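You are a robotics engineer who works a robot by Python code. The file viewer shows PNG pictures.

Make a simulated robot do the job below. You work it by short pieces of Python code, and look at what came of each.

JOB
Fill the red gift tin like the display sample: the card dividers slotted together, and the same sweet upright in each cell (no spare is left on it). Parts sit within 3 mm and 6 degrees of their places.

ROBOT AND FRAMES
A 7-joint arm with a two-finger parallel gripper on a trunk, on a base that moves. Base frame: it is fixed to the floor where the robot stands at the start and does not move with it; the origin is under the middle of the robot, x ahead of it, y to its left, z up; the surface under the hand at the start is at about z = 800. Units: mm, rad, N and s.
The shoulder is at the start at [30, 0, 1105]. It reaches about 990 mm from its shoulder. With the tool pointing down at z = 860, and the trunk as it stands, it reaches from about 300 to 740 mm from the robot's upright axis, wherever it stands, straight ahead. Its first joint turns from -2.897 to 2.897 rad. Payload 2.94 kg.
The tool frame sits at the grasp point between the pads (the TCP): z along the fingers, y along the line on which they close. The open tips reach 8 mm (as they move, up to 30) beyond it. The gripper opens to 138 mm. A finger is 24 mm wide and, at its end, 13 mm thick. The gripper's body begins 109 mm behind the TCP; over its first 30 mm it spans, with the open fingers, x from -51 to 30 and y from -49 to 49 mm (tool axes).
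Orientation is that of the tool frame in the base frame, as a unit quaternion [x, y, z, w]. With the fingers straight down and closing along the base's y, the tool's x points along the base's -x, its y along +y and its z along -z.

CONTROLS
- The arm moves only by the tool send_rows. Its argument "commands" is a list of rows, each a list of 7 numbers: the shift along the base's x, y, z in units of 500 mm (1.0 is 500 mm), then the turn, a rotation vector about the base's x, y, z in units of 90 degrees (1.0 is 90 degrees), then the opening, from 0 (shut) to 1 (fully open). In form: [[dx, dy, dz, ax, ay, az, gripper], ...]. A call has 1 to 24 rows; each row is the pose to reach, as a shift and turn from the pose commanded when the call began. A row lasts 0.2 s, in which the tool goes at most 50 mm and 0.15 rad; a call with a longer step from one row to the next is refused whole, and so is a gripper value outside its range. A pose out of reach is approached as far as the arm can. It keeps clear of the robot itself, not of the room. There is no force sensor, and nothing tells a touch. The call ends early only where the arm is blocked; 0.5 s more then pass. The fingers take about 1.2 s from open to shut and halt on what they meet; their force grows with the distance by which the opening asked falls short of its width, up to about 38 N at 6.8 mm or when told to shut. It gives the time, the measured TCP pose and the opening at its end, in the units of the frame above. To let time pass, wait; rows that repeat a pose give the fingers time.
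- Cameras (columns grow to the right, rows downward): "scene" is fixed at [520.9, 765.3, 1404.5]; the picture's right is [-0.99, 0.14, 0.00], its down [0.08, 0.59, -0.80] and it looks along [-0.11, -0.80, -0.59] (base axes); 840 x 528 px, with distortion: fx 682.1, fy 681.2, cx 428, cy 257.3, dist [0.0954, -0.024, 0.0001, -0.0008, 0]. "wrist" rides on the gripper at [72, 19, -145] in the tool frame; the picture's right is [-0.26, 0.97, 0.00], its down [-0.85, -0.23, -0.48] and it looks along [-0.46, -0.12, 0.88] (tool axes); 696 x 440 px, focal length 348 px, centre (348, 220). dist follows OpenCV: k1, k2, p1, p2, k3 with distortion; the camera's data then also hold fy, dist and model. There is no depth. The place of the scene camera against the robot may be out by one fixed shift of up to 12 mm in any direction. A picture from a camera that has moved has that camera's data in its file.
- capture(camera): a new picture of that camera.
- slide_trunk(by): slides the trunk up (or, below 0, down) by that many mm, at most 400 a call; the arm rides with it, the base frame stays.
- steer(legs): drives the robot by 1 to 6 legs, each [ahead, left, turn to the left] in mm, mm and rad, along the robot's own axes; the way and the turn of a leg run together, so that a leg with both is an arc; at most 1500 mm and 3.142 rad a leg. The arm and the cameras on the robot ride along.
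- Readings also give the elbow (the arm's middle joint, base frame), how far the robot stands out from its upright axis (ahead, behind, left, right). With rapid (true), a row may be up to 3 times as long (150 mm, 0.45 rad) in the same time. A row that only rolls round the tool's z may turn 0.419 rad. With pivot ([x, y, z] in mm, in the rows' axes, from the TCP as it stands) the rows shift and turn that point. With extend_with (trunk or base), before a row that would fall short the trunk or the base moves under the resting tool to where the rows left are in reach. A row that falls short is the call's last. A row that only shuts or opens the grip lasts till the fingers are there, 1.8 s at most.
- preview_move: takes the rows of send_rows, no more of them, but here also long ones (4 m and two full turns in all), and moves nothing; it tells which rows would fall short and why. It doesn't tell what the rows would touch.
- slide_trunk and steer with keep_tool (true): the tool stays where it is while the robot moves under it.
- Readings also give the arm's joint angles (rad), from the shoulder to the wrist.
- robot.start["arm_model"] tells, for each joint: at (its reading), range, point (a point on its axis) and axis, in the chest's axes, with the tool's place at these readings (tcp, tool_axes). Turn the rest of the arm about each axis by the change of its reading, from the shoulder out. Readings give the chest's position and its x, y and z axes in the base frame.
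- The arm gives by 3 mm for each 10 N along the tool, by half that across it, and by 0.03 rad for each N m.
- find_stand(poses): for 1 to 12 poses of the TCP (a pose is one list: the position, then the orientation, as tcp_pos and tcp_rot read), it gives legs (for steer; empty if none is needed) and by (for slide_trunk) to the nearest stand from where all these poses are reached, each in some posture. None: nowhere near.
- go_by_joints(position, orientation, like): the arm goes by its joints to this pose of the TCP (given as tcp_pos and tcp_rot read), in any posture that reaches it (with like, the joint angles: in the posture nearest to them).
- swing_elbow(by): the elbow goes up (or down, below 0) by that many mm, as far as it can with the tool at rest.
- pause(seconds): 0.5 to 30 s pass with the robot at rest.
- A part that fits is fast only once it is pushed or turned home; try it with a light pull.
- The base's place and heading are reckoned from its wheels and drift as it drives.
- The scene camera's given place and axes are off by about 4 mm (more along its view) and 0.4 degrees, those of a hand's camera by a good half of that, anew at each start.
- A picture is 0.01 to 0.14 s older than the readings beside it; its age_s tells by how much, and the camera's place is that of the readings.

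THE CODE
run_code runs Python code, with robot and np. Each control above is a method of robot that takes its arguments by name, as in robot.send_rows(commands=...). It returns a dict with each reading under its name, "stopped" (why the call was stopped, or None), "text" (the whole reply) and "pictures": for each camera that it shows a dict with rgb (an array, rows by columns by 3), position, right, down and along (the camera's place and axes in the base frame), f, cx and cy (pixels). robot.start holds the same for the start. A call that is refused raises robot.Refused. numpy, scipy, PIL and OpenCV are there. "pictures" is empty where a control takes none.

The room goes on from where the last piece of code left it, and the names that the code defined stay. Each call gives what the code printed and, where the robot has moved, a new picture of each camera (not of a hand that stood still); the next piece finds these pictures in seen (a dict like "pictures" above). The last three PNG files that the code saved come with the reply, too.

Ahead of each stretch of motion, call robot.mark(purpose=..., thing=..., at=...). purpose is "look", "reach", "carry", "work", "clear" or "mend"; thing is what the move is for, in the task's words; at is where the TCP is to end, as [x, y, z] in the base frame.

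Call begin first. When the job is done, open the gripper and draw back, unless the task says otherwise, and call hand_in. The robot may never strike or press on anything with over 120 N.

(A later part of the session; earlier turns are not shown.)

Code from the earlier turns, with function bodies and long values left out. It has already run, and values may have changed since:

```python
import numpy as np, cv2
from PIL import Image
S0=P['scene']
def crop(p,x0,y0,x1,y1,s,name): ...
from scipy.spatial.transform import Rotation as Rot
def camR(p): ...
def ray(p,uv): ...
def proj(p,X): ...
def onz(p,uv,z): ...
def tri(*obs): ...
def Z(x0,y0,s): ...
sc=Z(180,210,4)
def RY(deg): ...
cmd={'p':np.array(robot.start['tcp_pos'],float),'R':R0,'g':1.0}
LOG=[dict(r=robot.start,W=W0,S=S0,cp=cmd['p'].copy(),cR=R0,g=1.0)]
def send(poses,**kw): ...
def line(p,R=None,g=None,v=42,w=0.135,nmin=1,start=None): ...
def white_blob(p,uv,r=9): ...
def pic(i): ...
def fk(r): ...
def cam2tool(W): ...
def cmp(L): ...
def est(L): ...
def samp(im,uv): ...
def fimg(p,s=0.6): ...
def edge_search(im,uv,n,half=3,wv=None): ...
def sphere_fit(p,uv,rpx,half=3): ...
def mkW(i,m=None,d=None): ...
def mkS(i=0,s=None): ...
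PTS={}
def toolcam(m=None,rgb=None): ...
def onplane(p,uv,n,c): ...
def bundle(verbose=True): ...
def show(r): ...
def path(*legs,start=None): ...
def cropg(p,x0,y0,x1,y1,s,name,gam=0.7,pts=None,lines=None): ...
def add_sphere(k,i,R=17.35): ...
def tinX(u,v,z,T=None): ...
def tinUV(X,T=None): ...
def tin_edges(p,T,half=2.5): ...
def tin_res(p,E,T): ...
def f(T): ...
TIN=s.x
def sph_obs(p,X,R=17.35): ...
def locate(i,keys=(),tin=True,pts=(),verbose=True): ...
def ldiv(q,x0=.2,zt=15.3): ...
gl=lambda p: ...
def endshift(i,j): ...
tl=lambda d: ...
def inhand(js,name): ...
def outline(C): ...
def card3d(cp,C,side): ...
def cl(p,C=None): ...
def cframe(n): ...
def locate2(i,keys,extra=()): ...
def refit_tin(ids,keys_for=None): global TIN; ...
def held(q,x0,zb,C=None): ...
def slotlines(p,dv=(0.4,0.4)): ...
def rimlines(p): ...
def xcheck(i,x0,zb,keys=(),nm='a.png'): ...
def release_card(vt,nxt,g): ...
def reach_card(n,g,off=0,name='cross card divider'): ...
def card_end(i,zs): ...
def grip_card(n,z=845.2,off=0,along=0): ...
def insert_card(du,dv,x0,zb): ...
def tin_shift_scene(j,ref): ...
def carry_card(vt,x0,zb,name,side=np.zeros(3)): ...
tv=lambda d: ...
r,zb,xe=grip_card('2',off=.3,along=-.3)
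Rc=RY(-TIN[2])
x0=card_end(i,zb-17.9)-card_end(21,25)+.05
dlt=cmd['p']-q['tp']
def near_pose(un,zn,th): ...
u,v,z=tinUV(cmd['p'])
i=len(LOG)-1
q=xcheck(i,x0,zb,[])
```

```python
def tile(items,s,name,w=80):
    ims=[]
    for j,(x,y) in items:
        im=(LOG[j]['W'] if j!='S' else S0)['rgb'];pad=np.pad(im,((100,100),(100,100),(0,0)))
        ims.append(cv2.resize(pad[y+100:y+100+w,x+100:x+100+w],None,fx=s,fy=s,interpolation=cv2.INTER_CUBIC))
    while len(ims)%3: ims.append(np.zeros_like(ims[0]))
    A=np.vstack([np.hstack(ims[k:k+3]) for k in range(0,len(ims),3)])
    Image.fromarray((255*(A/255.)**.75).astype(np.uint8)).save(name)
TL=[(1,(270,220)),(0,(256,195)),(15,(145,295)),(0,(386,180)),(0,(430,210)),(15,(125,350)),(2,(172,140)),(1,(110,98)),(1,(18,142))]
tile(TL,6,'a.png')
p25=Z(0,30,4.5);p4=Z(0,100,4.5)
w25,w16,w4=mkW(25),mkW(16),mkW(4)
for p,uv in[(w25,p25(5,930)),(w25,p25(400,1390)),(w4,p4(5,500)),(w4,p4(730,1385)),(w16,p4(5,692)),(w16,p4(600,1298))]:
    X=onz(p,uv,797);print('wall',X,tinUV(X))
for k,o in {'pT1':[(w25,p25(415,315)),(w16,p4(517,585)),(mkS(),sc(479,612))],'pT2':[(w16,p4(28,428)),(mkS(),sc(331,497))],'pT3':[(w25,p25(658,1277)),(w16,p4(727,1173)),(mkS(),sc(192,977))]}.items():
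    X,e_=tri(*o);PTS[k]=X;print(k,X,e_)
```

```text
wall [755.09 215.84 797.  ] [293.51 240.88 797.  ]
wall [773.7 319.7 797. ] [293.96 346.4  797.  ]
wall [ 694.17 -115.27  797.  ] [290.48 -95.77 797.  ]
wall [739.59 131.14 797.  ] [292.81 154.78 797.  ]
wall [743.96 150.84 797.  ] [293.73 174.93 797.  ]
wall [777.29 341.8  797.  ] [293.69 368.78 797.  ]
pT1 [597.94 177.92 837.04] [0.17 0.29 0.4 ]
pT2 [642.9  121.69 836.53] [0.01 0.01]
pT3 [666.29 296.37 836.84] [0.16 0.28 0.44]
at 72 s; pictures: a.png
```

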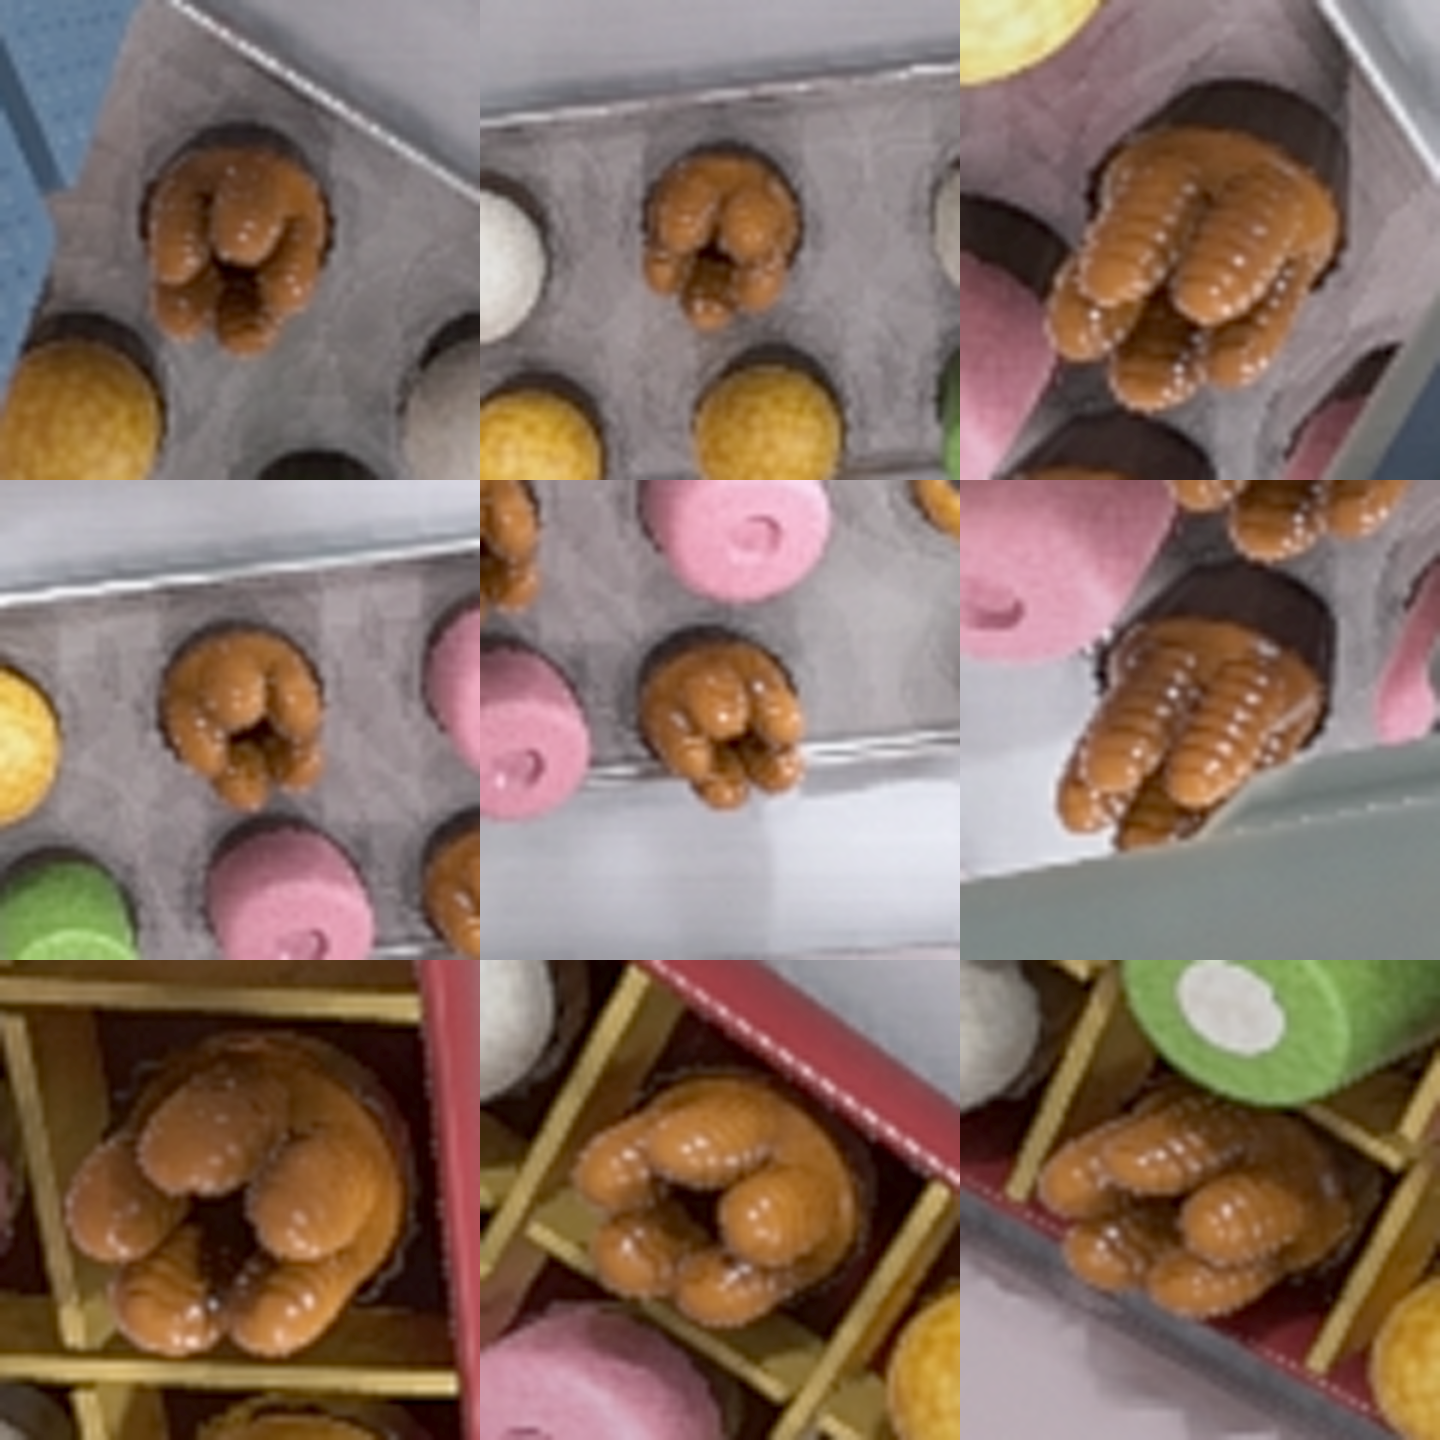

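```python
def tp(k,x,y):
    j,(x0_,y0_)=TL[k];return (mkW(j),(x0_+(x-480*(k%3))/6,y0_+(y-480*(k//3))/6))
LB={'bT1':[[tp(0,180,315),tp(1,706,305),(w4,p4(675,637))],[tp(0,178,255),tp(1,668,270),(w4,p4(700,580))],[tp(0,243,232),tp(1,683,225),(w4,p4(800,595))],[tp(0,287,285),tp(1,745,232),(w4,p4(812,672))],[tp(0,243,328),tp(1,757,285),(w4,p4(740,692))]],
'bT2':[[tp(2,1082,328),tp(3,243,785),(w16,p4(195,255))],[tp(2,1115,272),tp(3,205,752),(w16,p4(205,188))],[tp(2,1213,285),tp(3,232,705),(w16,p4(305,195))],[tp(2,1243,358),tp(3,293,722),(w16,p4(352,288))],[tp(2,1150,378),tp(3,298,768),(w16,p4(270,320))]],
'bT3':[[tp(4,727,787),(w16,p4(197,685))],[tp(4,690,755),(w16,p4(208,632))],[tp(4,718,712),(w16,p4(292,640))],[tp(4,778,725),(w16,p4(332,705))],[tp(4,780,768),(w16,p4(262,728))]],
'bS':[[tp(6,115,1215),tp(7,632,1255)],[tp(6,190,1150),tp(7,615,1175)],[tp(6,295,1212),tp(7,697,1148)],[tp(6,277,1312),tp(7,765,1222)],[tp(6,165,1312),tp(7,725,1288)]]}
for k,ls in LB.items():
    T_=[tri(*o) for o in ls];X=np.array([t[0] for t in T_]);cen=X.mean(0);PTS[k]=cen;d=tinUV(X)-tinUV(cen)
    print(k,cen,'r',np.hypot(d[:,0],d[:,1]),'ang',np.degrees(np.arctan2(d[:,1],d[:,0])),'z',X[:,2],'res',[round(t[1].max(),1) for t in T_])
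th=np.linspace(0,2*np.pi,49)
def circ(p,c,r,z): return proj(p,np.c_[c[0]+r*np.cos(th),c[1]+r*np.sin(th),np.full(49,z)])
L_=[circ(w25,PTS['pT1'],17.3,z) for z in(833,820,812)]+[circ(w25,PTS['gT3'],15.8,z) for z in(839,825,812)]+[circ(w25,PTS['pT3'],17.3,z) for z in(833,820,812)]+[circ(w25,PTS['gT3'],14.5,800),circ(w25,PTS['oT4'],17.5,812),circ(w25,PTS['oT4'],14.5,800)]
cropg(w25,0,30,270,340,4.5,'a.png',lines=L_)
L_=[circ(w16,PTS[k],17,z) for k in('bT2','bT3') for z in(830,815)]
cropg(w16,20,110,130,280,8,'b.png',lines=L_)
for k in ['wT1','bT1','wT2','oT3','bT2','pT1','oT4','wT3','oT1','oT2','gT1','gT2','pT2','bT3','gT3','pT3']: print(k,PTS[k],tinUV(PTS[k])[:2],round(np.hypot(*PTS[k][:2])))
```

```text
bT1 [568.21 -52.02 832.27] r [10.32 10.23 11.68 10.96 10.92] ang [ -15.54  -81.48 -157.78  129.75   54.39] z [833.25 831.46 832.26 832.5  831.89] res [np.float64(0.8), np.float64(0.7), np.float64(0.6), np.float64(0.7), np.float64(0.4)]
bT2 [590.48 119.87 834.15] r [ 9.8  10.45 11.27 10.92 10.97] ang [ -16.03  -84.26 -155.22  126.33   55.38] z [834.87 834.14 833.62 833.59 834.5 ] res [np.float64(0.5), np.float64(0.3), np.float64(0.6), np.float64(1.9), np.float64(0.1)]
bT3 [652.17 169.89 834.66] r [ 8.77 10.84 10.33 10.32  8.75] ang [ -18.44  -91.99 -154.66  102.52   65.46] z [836.8  836.11 833.37 829.62 837.42] res [np.float64(0.2), np.float64(0.3), np.float64(0.4), np.float64(0.0), np.float64(0.5)]
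bS [ 518.11 -239.16  832.66] r [10.1  10.87 10.65 10.97 10.94] ang [ -20.07  -86.54 -160.42  125.6    55.04] z [834.15 832.43 831.68 832.08 832.96] res [np.float64(0.3), np.float64(0.1), np.float64(0.4), np.float64(0.4), np.float64(0.4)]
wT1 [ 560.14 -109.13  821.44] [ 157.4  -112.79] 571
bT1 [568.21 -52.02 832.27] [155.52 -55.14] 571
wT2 [582.13  11.6  821.27] [158.28   9.92] 582
oT3 [583.22  62.96 821.3 ] [150.51  60.7 ] 587
bT2 [590.48 119.87 834.15] [147.87 118.01] 603
pT1 [597.94 177.92 837.04] [145.23 176.47] 624
oT4 [606.18 235.3  821.18] [143.47 234.42] 650
wT3 [613.91 292.74 821.3 ] [141.2  292.33] 680
oT1 [ 615.48 -116.52  821.32] [ 213.19 -110.54] 626
oT2 [623.09 -59.25 821.29] [210.83 -52.82] 626
gT1 [631.24  -1.74 839.65] [208.96   5.24] 631
gT2 [638.82  70.76 839.64] [203.94  77.95] 643
pT2 [642.9  121.69 836.53] [199.19 128.82] 654
bT3 [652.17 169.89 834.66] [200.03 177.9 ] 674
gT3 [667.65 248.7  839.79] [201.71 258.2 ] 712
pT3 [666.29 296.37 836.84] [192.17 304.92] 729
at 72 s; pictures: a.png, b.png
```

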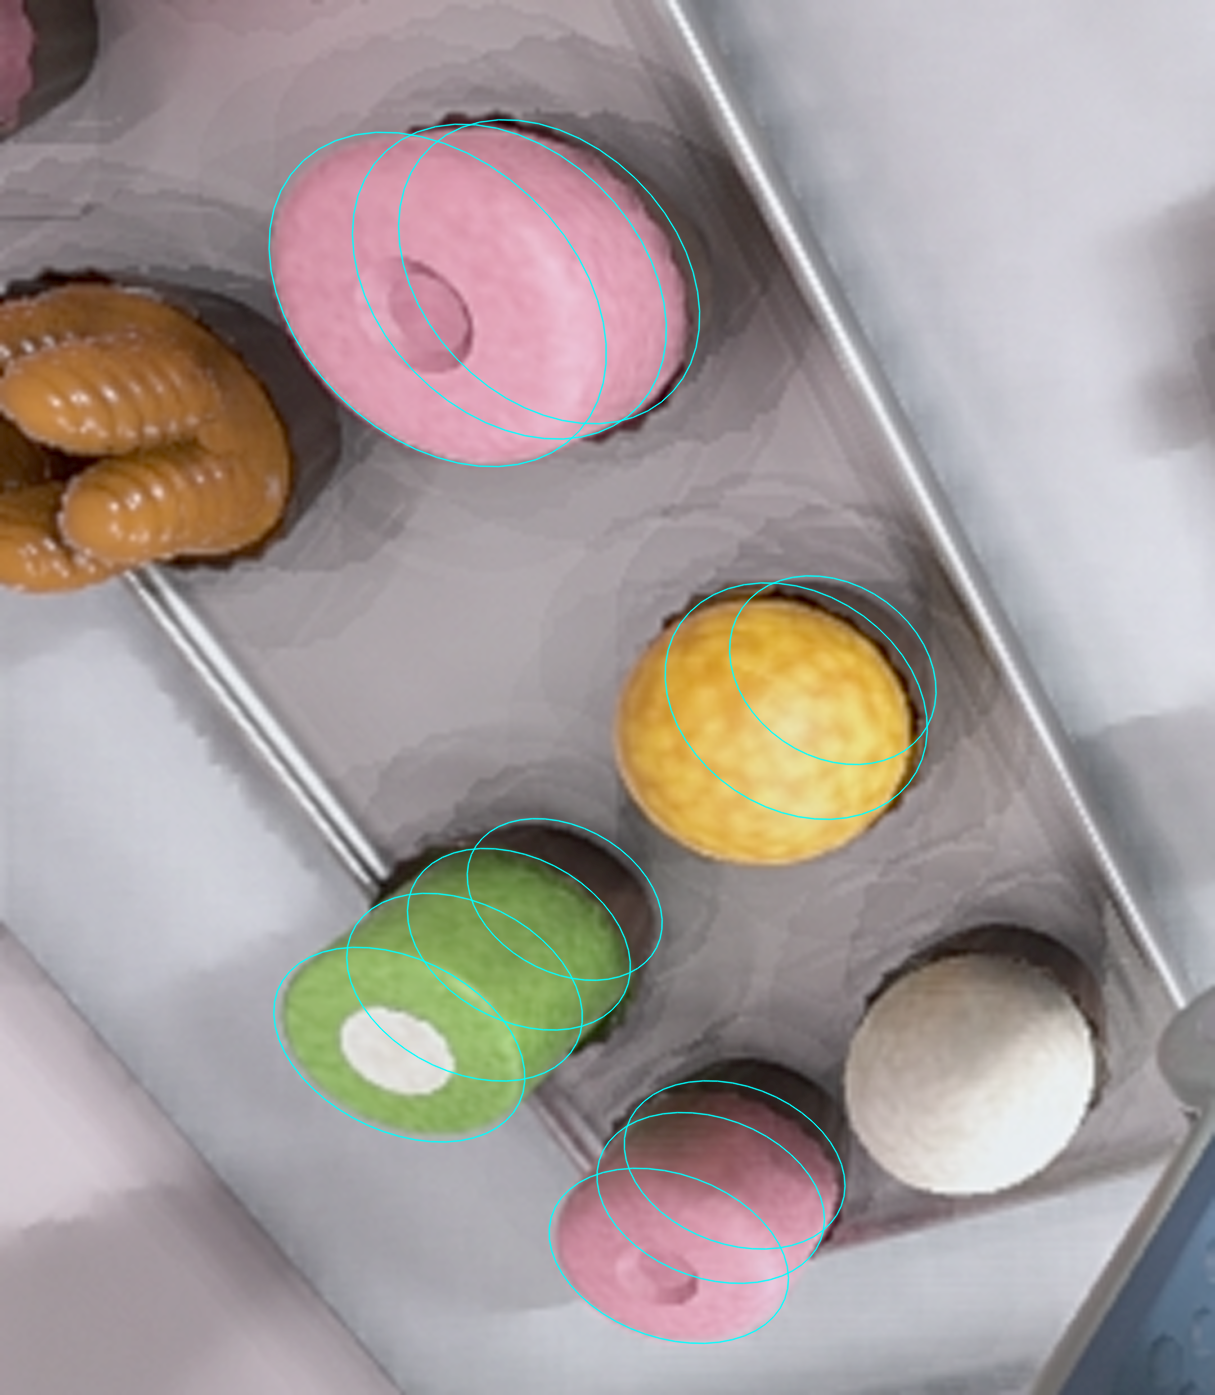

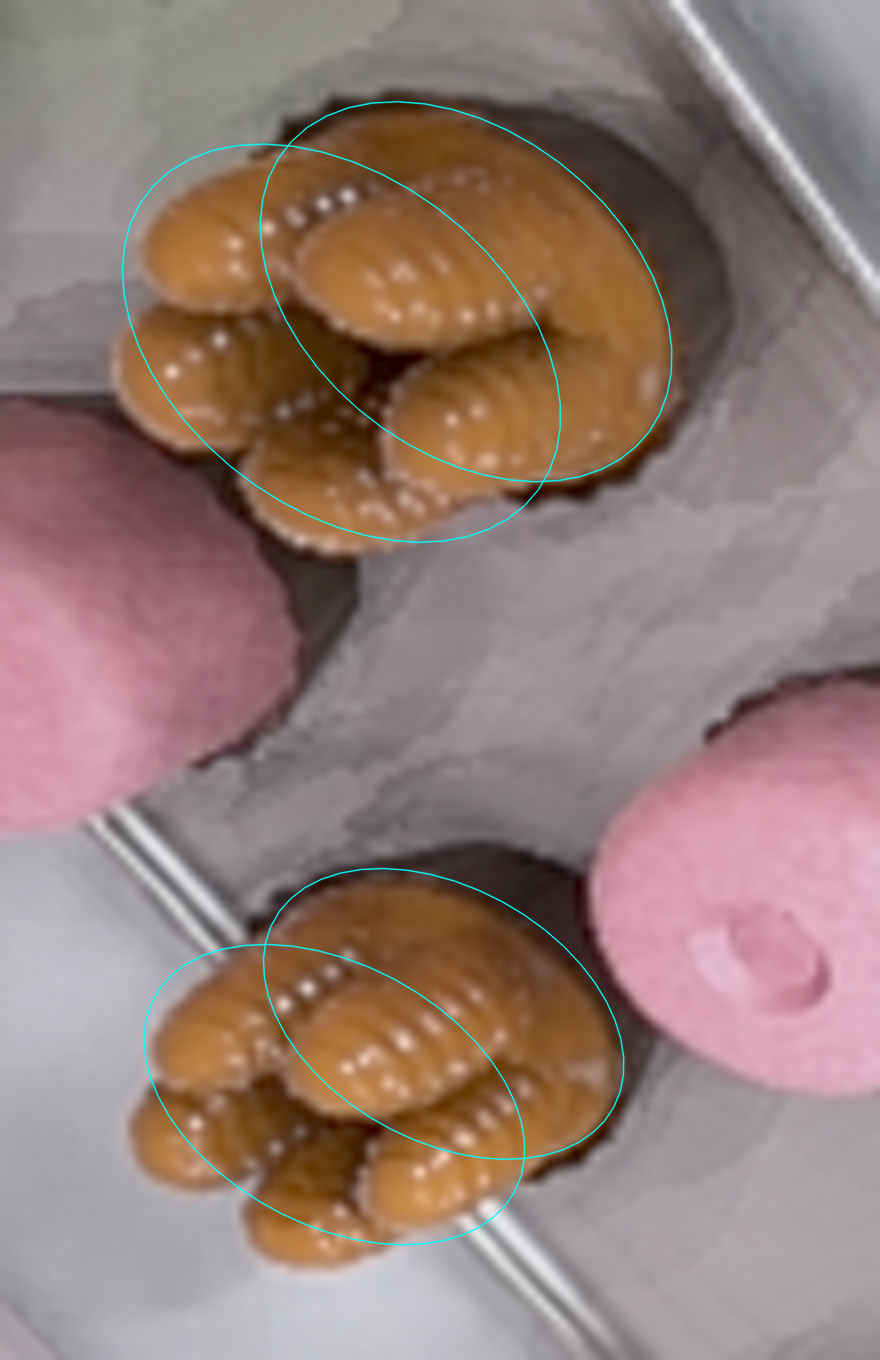

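```python
for k in('bT1','bT2','bT3'):
    E_=np.array([np.mean([onz(o[n][0],o[n][1],833) for o in LB[k]],0) for n in range(len(LB[k][0]))]);print(k,E_[:,:2].tolist());PTS[k]=E_.mean(0)
SW={k:PTS[k].copy() for k in ['wT1','bT1','wT2','oT3','bT2','pT1','oT4','wT3','oT1','oT2','gT1','gT2','pT2','bT3','gT3','pT3']}
RAD={'w':17.35,'o':17.3,'p':17.2,'g':15.4,'b':17.}
def fclear(c,psi,half,others):
    a=np.radians(psi);y=np.array([-np.sin(a),np.cos(a)]);x=np.array([np.cos(a),np.sin(a)]);m=99
    for o,R in others:
        d=np.array(o[:2])-c[:2];dx=max(abs(d@x)-12,0);yy=abs(d@y);dy=max(half-yy,yy-half-15,0);m=min(m,np.hypot(dx,dy)-R)
    return m
PLAN=[('wT2',0,4,60),('pT1',0,3,60),('gT2',0,2,60),('oT2',0,1,60),('bT1',0,0,64.1),
('bT2',1,2,28.1),('bT3',-1,3,28.1),('oT3',1,3,35),('wT1',1,1,35),('pT2',1,0,35),('gT1',-1,0,35),('gT3',1,4,35),('wT3',-1,2,35),('pT3',-1,1,35),('oT4',-1,4,35)]
SAMPLE={1:'pwbog',0:'bogpw',-1:'gpwbo'}
left=dict(SW);placed=[];PICK={}
for k,cu,j,ps in PLAN:
    assert SAMPLE[cu][j]==k[0]
    c=left.pop(k);oth=[(p,RAD[n[0]]) for n,p in left.items()];half=RAD[k[0]]+4.5
    cand=[ps] if k[0]=='b' else np.arange(15,76,5)
    best=max(cand,key=lambda a:min(fclear(c,a,half,oth),8)-abs(a-ps)*.03);PICK[k]=best
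    t=tinX(48.4*cu,48.4*(j-2),0)
    print(k,'pick',best,round(fclear(c,best,half,oth),1),'place',ps,round(fclear(t,ps,RAD[k[0]]+2.5,placed),1));placed.append((t,RAD[k[0]]))
def rows_for(poses): return [[float(v) for v in [*((np.array(p)-cmd['p'])/500),*((R*cmd['R'].inv()).as_rotvec()/(np.pi/2)),g]] for p,R,g in poses]
P=SW['pT3'];pv=robot.preview_move(commands=rows_for([([500,150,900],RY(20),.3),([P[0],P[1],900],RY(35),.3),([P[0],P[1],850],RY(35),.3)]));print(pv['text'])
```

```text
bT1 [[568.2652868930878, -52.023143823498], [567.4178117876618, -51.654185186490736], [567.4750878934158, -52.43194513811427]]
bT2 [[591.980734240419, 120.93313913920483], [591.4479231891286, 119.78423603422064], [591.0892572437858, 119.84188665384904]]
bT3 [[653.4711624812408, 170.25408070458838], [654.2619264462322, 169.99786899284794]]
wT2 pick 40 2.3 place 60 99
pT1 pick 40 9.4 place 60 16.2
gT2 pick 55 9.7 place 60 16.3
oT2 pick 40 9.1 place 60 18.2
bT1 pick 64.1 25.5 place 64.1 17.8
bT2 pick 28.1 7.1 place 28.1 10.7
bT3 pick 28.1 3.3 place 28.1 8.9
oT3 pick 35 28.3 place 35 5.1
wT1 pick 35 11.8 place 35 5.0
pT2 pick 35 63.5 place 35 4.8
gT1 pick 35 66.1 place 35 5.3
gT3 pick 55 9.1 place 35 4.9
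wT3 pick 35 10.6 place 35 5.2
pT3 pick 35 55.2 place 35 4.8
oT4 pick 35 99 place 35 4.9
every row is in reach
at 72 s; pictures: scene, wrist
```

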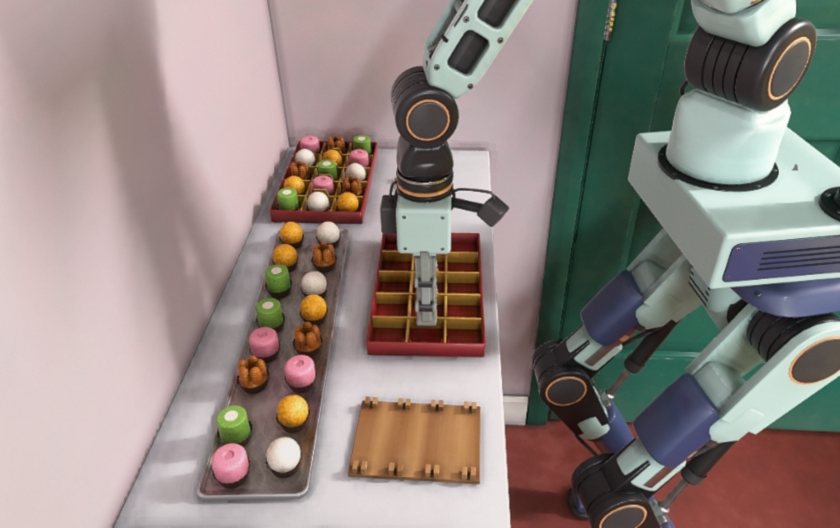

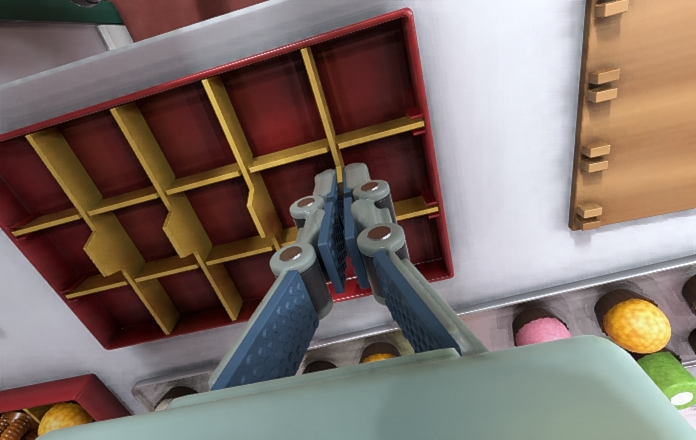

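```python
SW['bT1'][:2]=[567.8,-52.0];SW['bT2'][:2]=[591.3,120.0];SW['bT3'][:2]=[653.6,170.1]
TIN[0]+=.5;TIN[1]-=.3;TIN[2]-=.1
PLAN=[('wT3',0,4,60),('pT1',0,3,60),('gT2',0,2,60),('oT2',0,1,60),('bT1',0,0,64.1),
('bT2',1,2,28.1),('pT2',1,0,35),('bT3',-1,3,28.1),('oT3',1,3,35),('wT1',1,1,35),('gT1',-1,0,35),('wT2',-1,2,35),('gT3',1,4,35),('pT3',-1,1,35),('oT4',-1,4,35)]
left=dict(SW);placed=[];PICK={}
for k,cu,j,ps in PLAN:
    assert SAMPLE[cu][j]==k[0]
    c=left.pop(k);oth=[(p,RAD[n[0]]) for n,p in left.items()];half=RAD[k[0]]+4.5
    cand=[ps] if k[0]=='b' else np.arange(15,76,5)
    best=max(cand,key=lambda a:min(fclear(c,a,half,oth),8)-abs(a-ps)*.03);PICK[k]=best
    t=tinX(48.4*cu,48.4*(j-2),0)
    print(k,'pick',best,round(fclear(c,best,half,oth),1),'place',ps,round(fclear(t,ps,RAD[k[0]]+2.5,placed),1));placed.append((t,RAD[k[0]]))
NAME={'w':'white ball sweet','o':'orange ball sweet','p':'pink sweet','g':'green sweet','b':'brown sweet'}
WID={'w':34.7,'o':34.6,'p':34.4,'g':30.8,'b':32.}
ZG={'w':849.6,'o':849.6,'p':850.5,'g':851.,'b':850.5}
def traverse(B,R,g,H,hB,start):
    A,Ra,g0=start;B=np.array([B[0],B[1],hB]);rv=(R*Ra.inv()).as_rotvec();D=np.linalg.norm((B-A)[:2])
    for n in range(2,24):
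        t=np.arange(1,n+1)/n;s=.55*t+.45*(3*t*t-2*t**3);ds=np.diff(np.r_[0,s]).max()
        if ds*D<46 and np.linalg.norm(rv)/n<.14: break
    out=[]
    for a,b in zip(s,t):
        p=A+(B-A)*a;p[2]+=(H-(A[2]+hB)/2)*np.sin(np.pi*b);out.append((p,Rot.from_rotvec(rv*b)*Ra,g0+(g-g0)*min(1,b*1.5)))
    return out
def at(P,z): return np.array([P[0],P[1],z])
def sweet_lines(q,k,c,dz=0):
    t=k[0];R=RAD[t]
    if t in 'wo':
        X=at(c,821.3+dz);d=X-q['position'];D=np.linalg.norm(d);d/=D;e1=np.cross(d,[1,0,.3]);e1/=np.linalg.norm(e1);e2=np.cross(d,e1);al=np.arcsin(R/D)
        return [proj(q,q['position']+100*(np.cos(al)*d+np.sin(al)*(np.cos(th)[:,None]*e1+np.sin(th)[:,None]*e2)))]
    if t=='g': return [circ(q,c,R,838.5+dz),circ(q,c,7,839.6+dz),circ(q,c,17.5,813+dz)]
    if t=='p': return [circ(q,c,R,832.5+dz),circ(q,c,5.5,836.8+dz),circ(q,c,17.5,813+dz)]
    return [circ(q,c,10.8,833+dz),circ(q,c,17.3,814+dz)]
def pick(k,off=(0,0)):
    P=SW[k]+[*off,0];R=RY(PICK[k]);z=ZG[k[0]];go=(WID[k[0]]+9+(2 if k[0]=='b' else 0))/138
    robot.mark(purpose='reach',thing=NAME[k[0]],at=at(P,z).tolist())
    rows=traverse(P,R,go,892,884,(cmd['p'],cmd['R'],cmd['g']))+[(at(P,h),R,go) for h in(868,856,z)]+[(at(P,z),R,(WID[k[0]]-2.7)/138)]
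    r=send(rows);i=len(LOG)-1;q=mkW(i)
    cropg(q,240,90,450,270,5,'a.png',lines=sweet_lines(q,k,q['tp']))
    return r
robot.mark(purpose='clear',thing='fourth cross card divider',at=(cmd['p']+[0,0,38]).tolist())
p0=cmd['p'];send([(p0,cmd['R'],.085),(p0+[0,0,16],cmd['R'],.085),(p0+[0,0,38],cmd['R'],.1)])
r=pick('wT3')
```

```text
wT3 pick 45 10.4 place 60 99
pT1 pick 40 9.1 place 60 16.2
gT2 pick 55 9.7 place 60 16.2
oT2 pick 40 9.1 place 60 18.2
bT1 pick 64.1 25.5 place 64.1 17.7
bT2 pick 28.1 6.9 place 28.1 10.8
pT2 pick 40 10.3 place 35 5.3
bT3 pick 28.1 26.1 place 28.1 9.0
oT3 pick 50 10.7 place 35 5.1
wT1 pick 35 11.8 place 35 4.9
gT1 pick 25 9.5 place 35 5.4
wT2 pick 35 76.4 place 35 5.1
gT3 pick 55 9.1 place 35 4.9
pT3 pick 35 55.2 place 35 4.8
oT4 pick 35 99 place 35 5.0
# 44 t 74.0 est [438.22 100.48 880.35] err [ 0.03 -0.68  0.95] rot err mrad [2.41 0.63 1.19] yaw -9.84 gap 14.1 stop None
# 45 t 77.0 est [613.87 293.34 850.11] err [-0.05  0.6   0.51] rot err mrad [-0.99  1.82 -3.24] yaw 44.81 gap 35.7 stop None
at 77 s; pictures: scene, wrist, a.png
```

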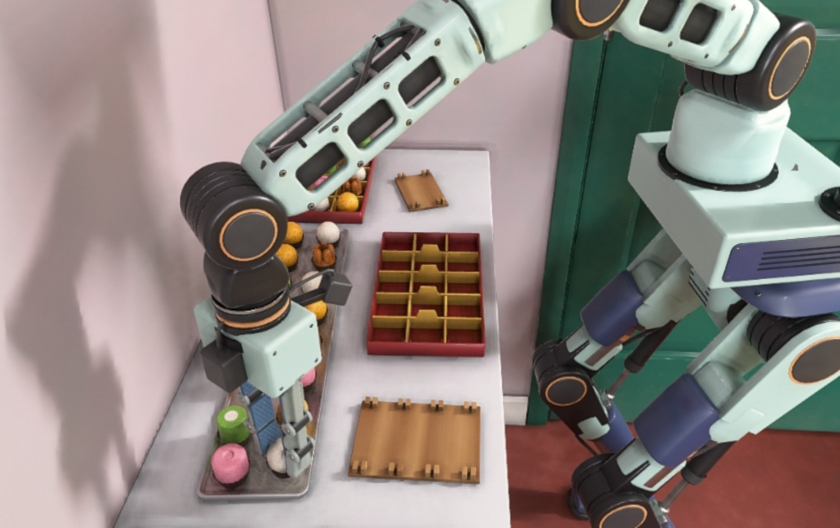

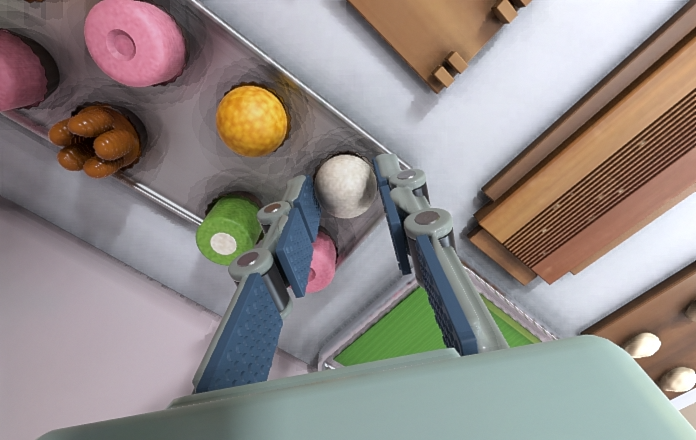

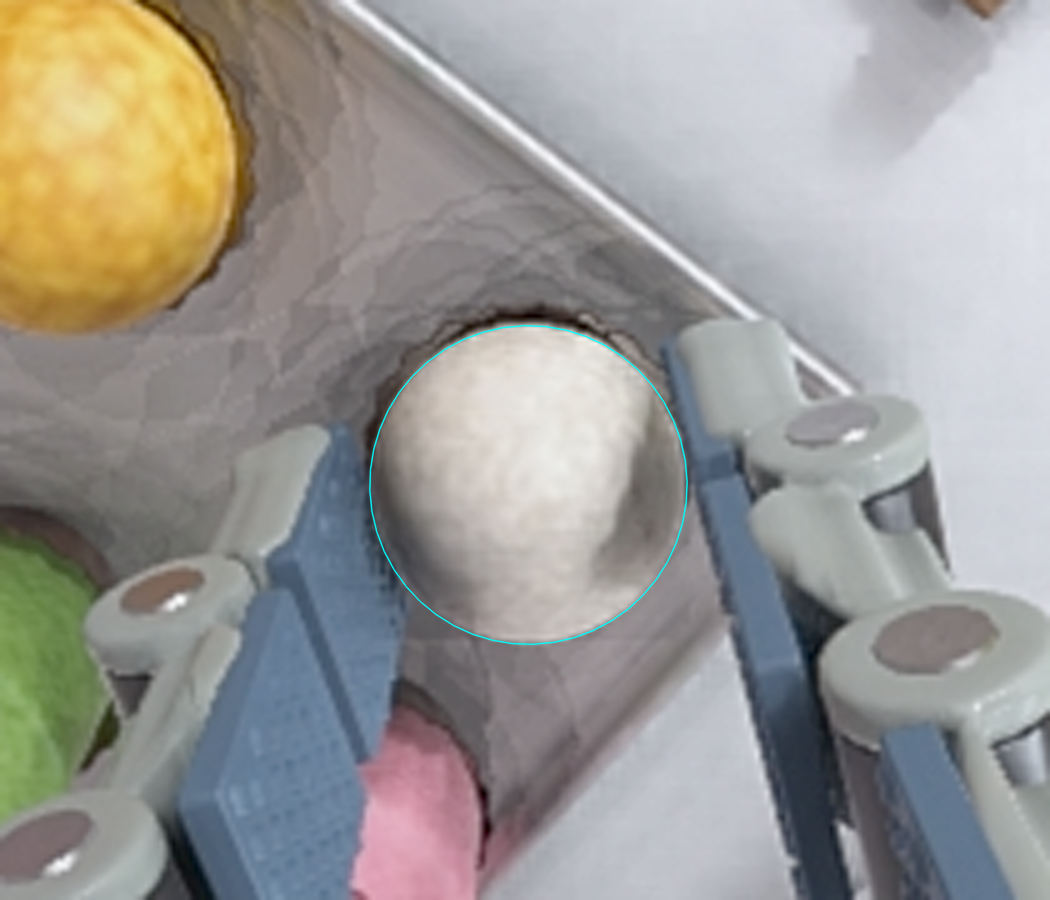

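```python
CELL={k:(cu,j,ps) for k,cu,j,ps in PLAN}
def cellP(k): cu,j,ps=CELL[k];return tinX(48.4*cu,48.4*(j-2),0)
def carry(k,off=(0,0),dz=0.2):
    P=cellP(k)+[*off,0];R=RY(CELL[k][2]);g=cmd['g'];A=cmd['p'].copy();z=A[2]+dz;R0_=cmd['R']
    robot.mark(purpose='carry',thing=NAME[k[0]],at=at(P,z).tolist())
    up=[(at(A,z+12),R0_,g),(at(A,z+46),R0_,g)]
    rows=up+traverse(P,R,g,z+55,z+47,up[-1])+[(at(P,z+h),R,g) for h in(25,10,3,0)]
    r=send(rows);i=len(LOG)-1;q=locate(i,[],verbose=True)
    cu,j,_=CELL[k];print('tcp - cell (u,v)',tinUV(q['tp'])[:2]-[48.4*cu,48.4*(j-2)])
    box=[proj(q,tinX(48.4*cu+23*np.array([1,1,-1,-1,1]),48.4*(j-2)+23*np.array([1,-1,-1,1,1]),819))]
    cropg(q,240,90,450,270,5,'a.png',lines=sweet_lines(q,k,cellP(k))+box)
    return q
q=carry('wT3')
cropg(mkS(len(LOG)-1),365,210,495,360,7,'b.png')
```

```text
# 46 t 79.8 est [440.58 124.64 852.16] err [-0.92  0.48  2.36] rot err mrad [ 4.23 -0.26  3.93] yaw 60.23 gap 35.7 stop None
d [-0.33 -0.14 -0.64  0.13  0.11 -0.32] pts [] [((0, 1), 17, [0.12, -0.1]), ((0, -1), 18, [0.01, 0.05]), ((1, 1), 24, [-0.03, 0.14])]
tcp [440.25 124.49 851.51] in tin [ -1.28  96.92 851.51] yaw,pitch,roll [60.21 -0.01  0.25]
tcp - cell (u,v) [-1.28  0.12]
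at 80 s; pictures: scene, wrist, a.png, b.png
```

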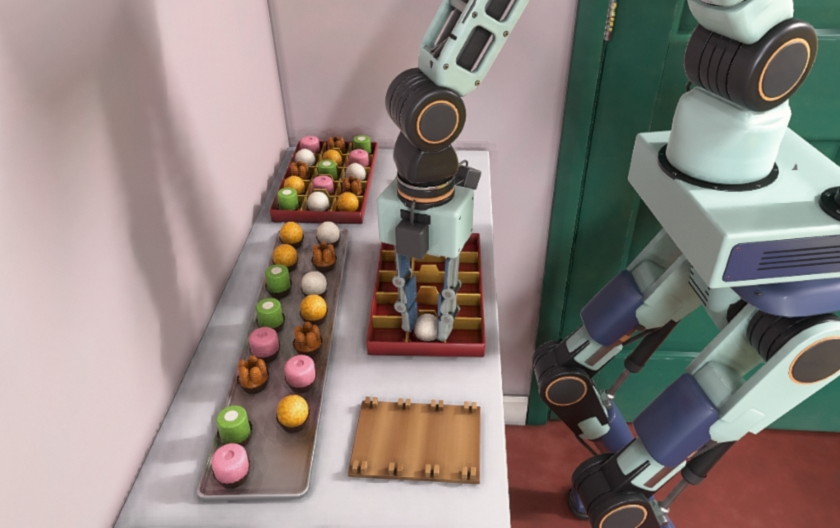

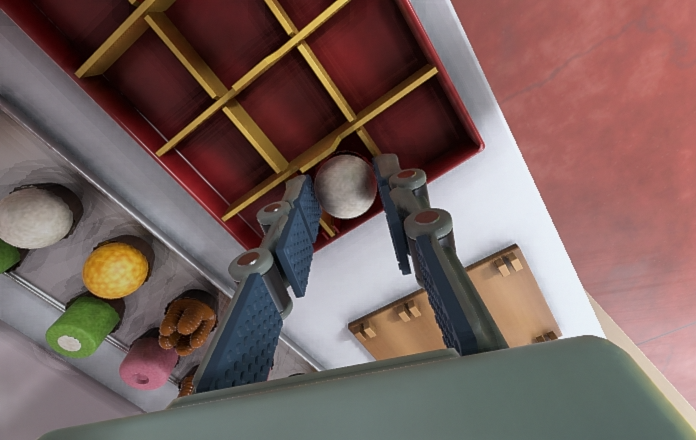

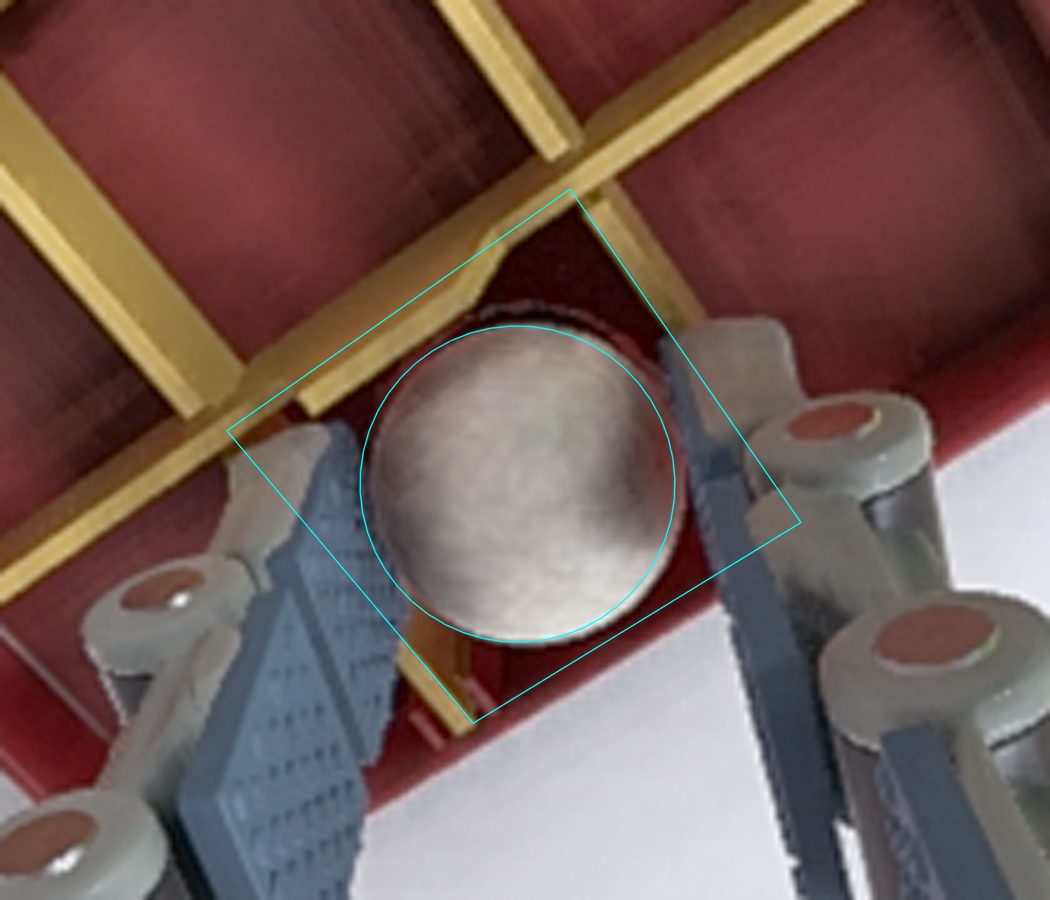

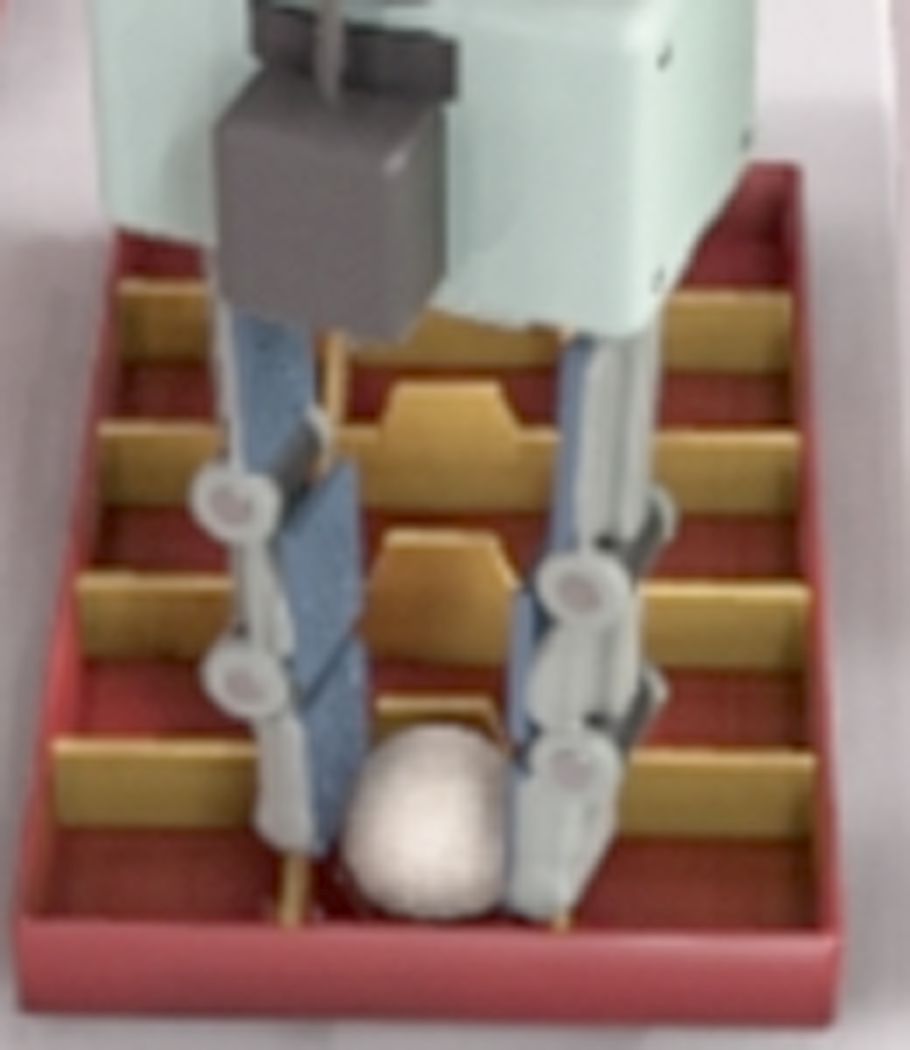

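```python
robot.mark(purpose='clear',thing=NAME['w'],at=at(cmd['p'],884).tolist())
r=send([(cmd['p'],cmd['R'],41.5/138)])
i=len(LOG)-1;q=locate(i,[])
for j in(i-1,i):
    p=mkW(j);c_,R_,m_=sph_obs(p,at(p['tp'],822));s_=mkS(j);X0=onz(p,c_,822);cs,Rs,ms=sph_obs(s_,X0);print(j,c_,R_,m_,cs,ms,tri((p,c_),(s_,cs)))
cropg(q,240,90,450,270,5,'a.png',lines=sweet_lines(q,'wT3',cellP('wT3')))
```

```text
# 47 t 80.6 est [440.22 124.38 852.01] err [-1.28  0.23  2.21] rot err mrad [-3.34  2.13  4.1 ] yaw 60.24 gap 41.4 stop None
d [-0.49  0.4  -0.26  0.19  0.08 -0.18] pts [] [((0, 1), 13, [0.16, -0.07]), ((0, -1), 17, [0.08, -0.02]), ((1, 1), 25, [-0.03, -0.01])]
tcp [439.73 124.78 851.75] in tin [ -1.85  97.12 851.75] yaw,pitch,roll [60.22  0.13 -0.18]
46 [345.68 187.  ] 17.38723974505484 0.1067005935015938 [427.37 327.39] 0.21044315400942823 (array([440.14, 124.42, 823.05]), array([0.05, 0.05]))
47 [344.26 186.42] 17.245304278291172 0.10055139613805615 [427.04 328.55] 0.3082084146696919 (array([440.56, 124.34, 821.05]), array([0.06, 0.06]))
at 81 s; pictures: scene, wrist, a.png
```

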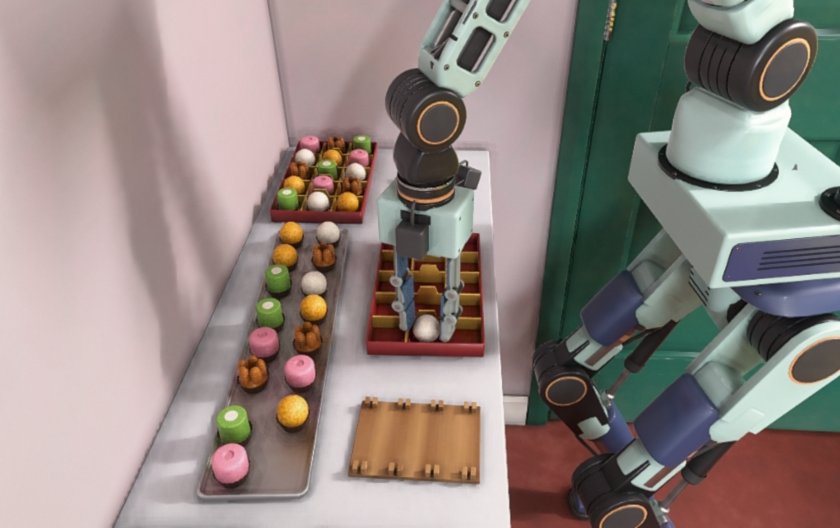

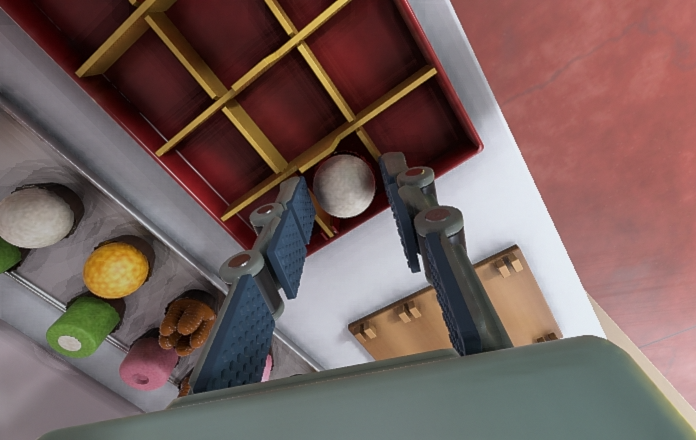

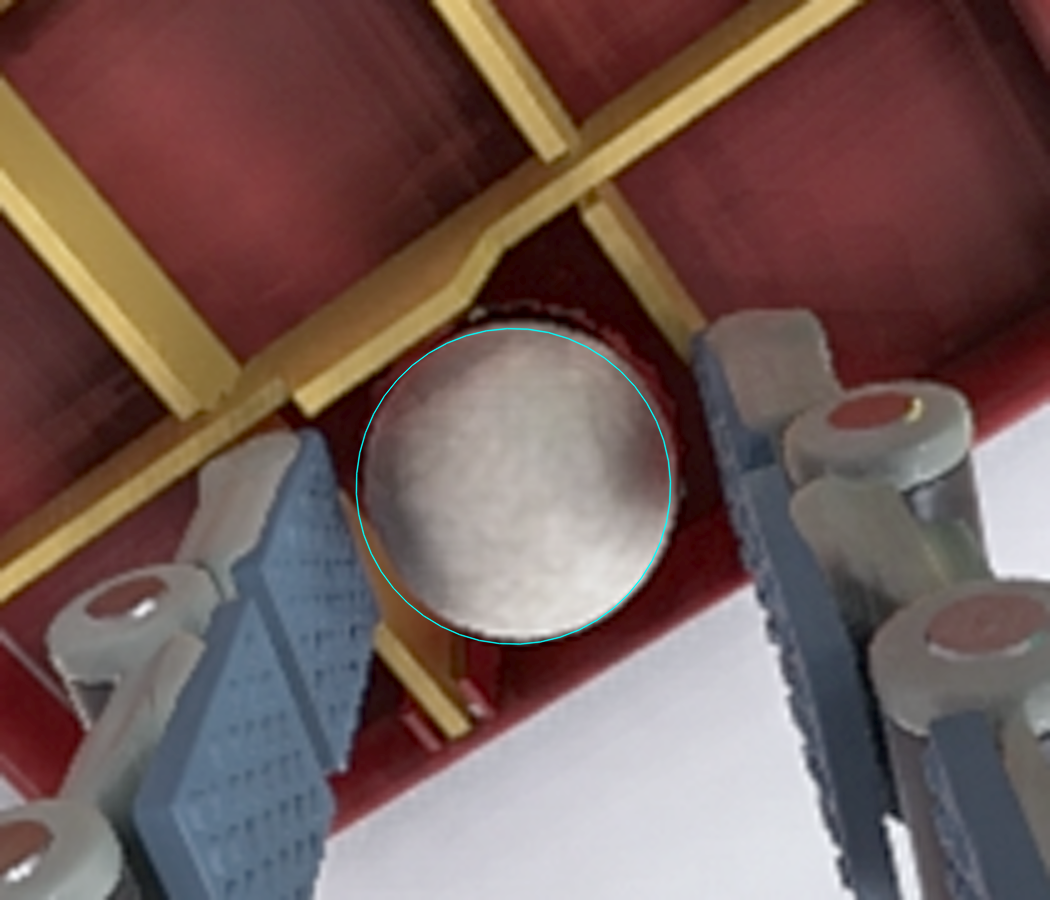

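```python
ZG={'w':852.3,'o':852.3,'p':853.5,'g':853.5,'b':853.5}
GC={'w':32.5,'o':32.5,'p':32.,'g':32.5,'b':31.}
def pick(k,off=(0,0)):
    P=SW[k]+[*off,0];R=RY(PICK[k]);z=ZG[k[0]];go=45/138
    robot.mark(purpose='reach',thing=NAME[k[0]],at=at(P,z).tolist())
    rows=traverse(P,R,go,894,886,(cmd['p'],cmd['R'],cmd['g']))+[(at(P,h),R,go) for h in(870,858,z)]+[(at(P,z),R,GC[k[0]]/138)]
    r=send(rows);i=len(LOG)-1;q=mkW(i)
    cropg(q,240,90,450,270,5,'a.png',lines=sweet_lines(q,k,q['tp']))
    return r
send([(at(cmd['p'],862),cmd['R'],cmd['g']),(at(cmd['p'],884),cmd['R'],cmd['g'])])
r=pick('pT1')
```

```text
# 48 t 81.5 est [442.37 123.83 885.42] err [ 0.87 -0.33  1.42] rot err mrad [-2.74  0.15  3.24] yaw 60.19 gap 41.1 stop None
# 49 t 84.1 est [597.82 178.95 853.25] err [-0.12  1.03 -0.25] rot err mrad [ 1.79 -1.17 -0.52] yaw 39.97 gap 34.4 stop None
at 84 s; pictures: scene, wrist, a.png
```

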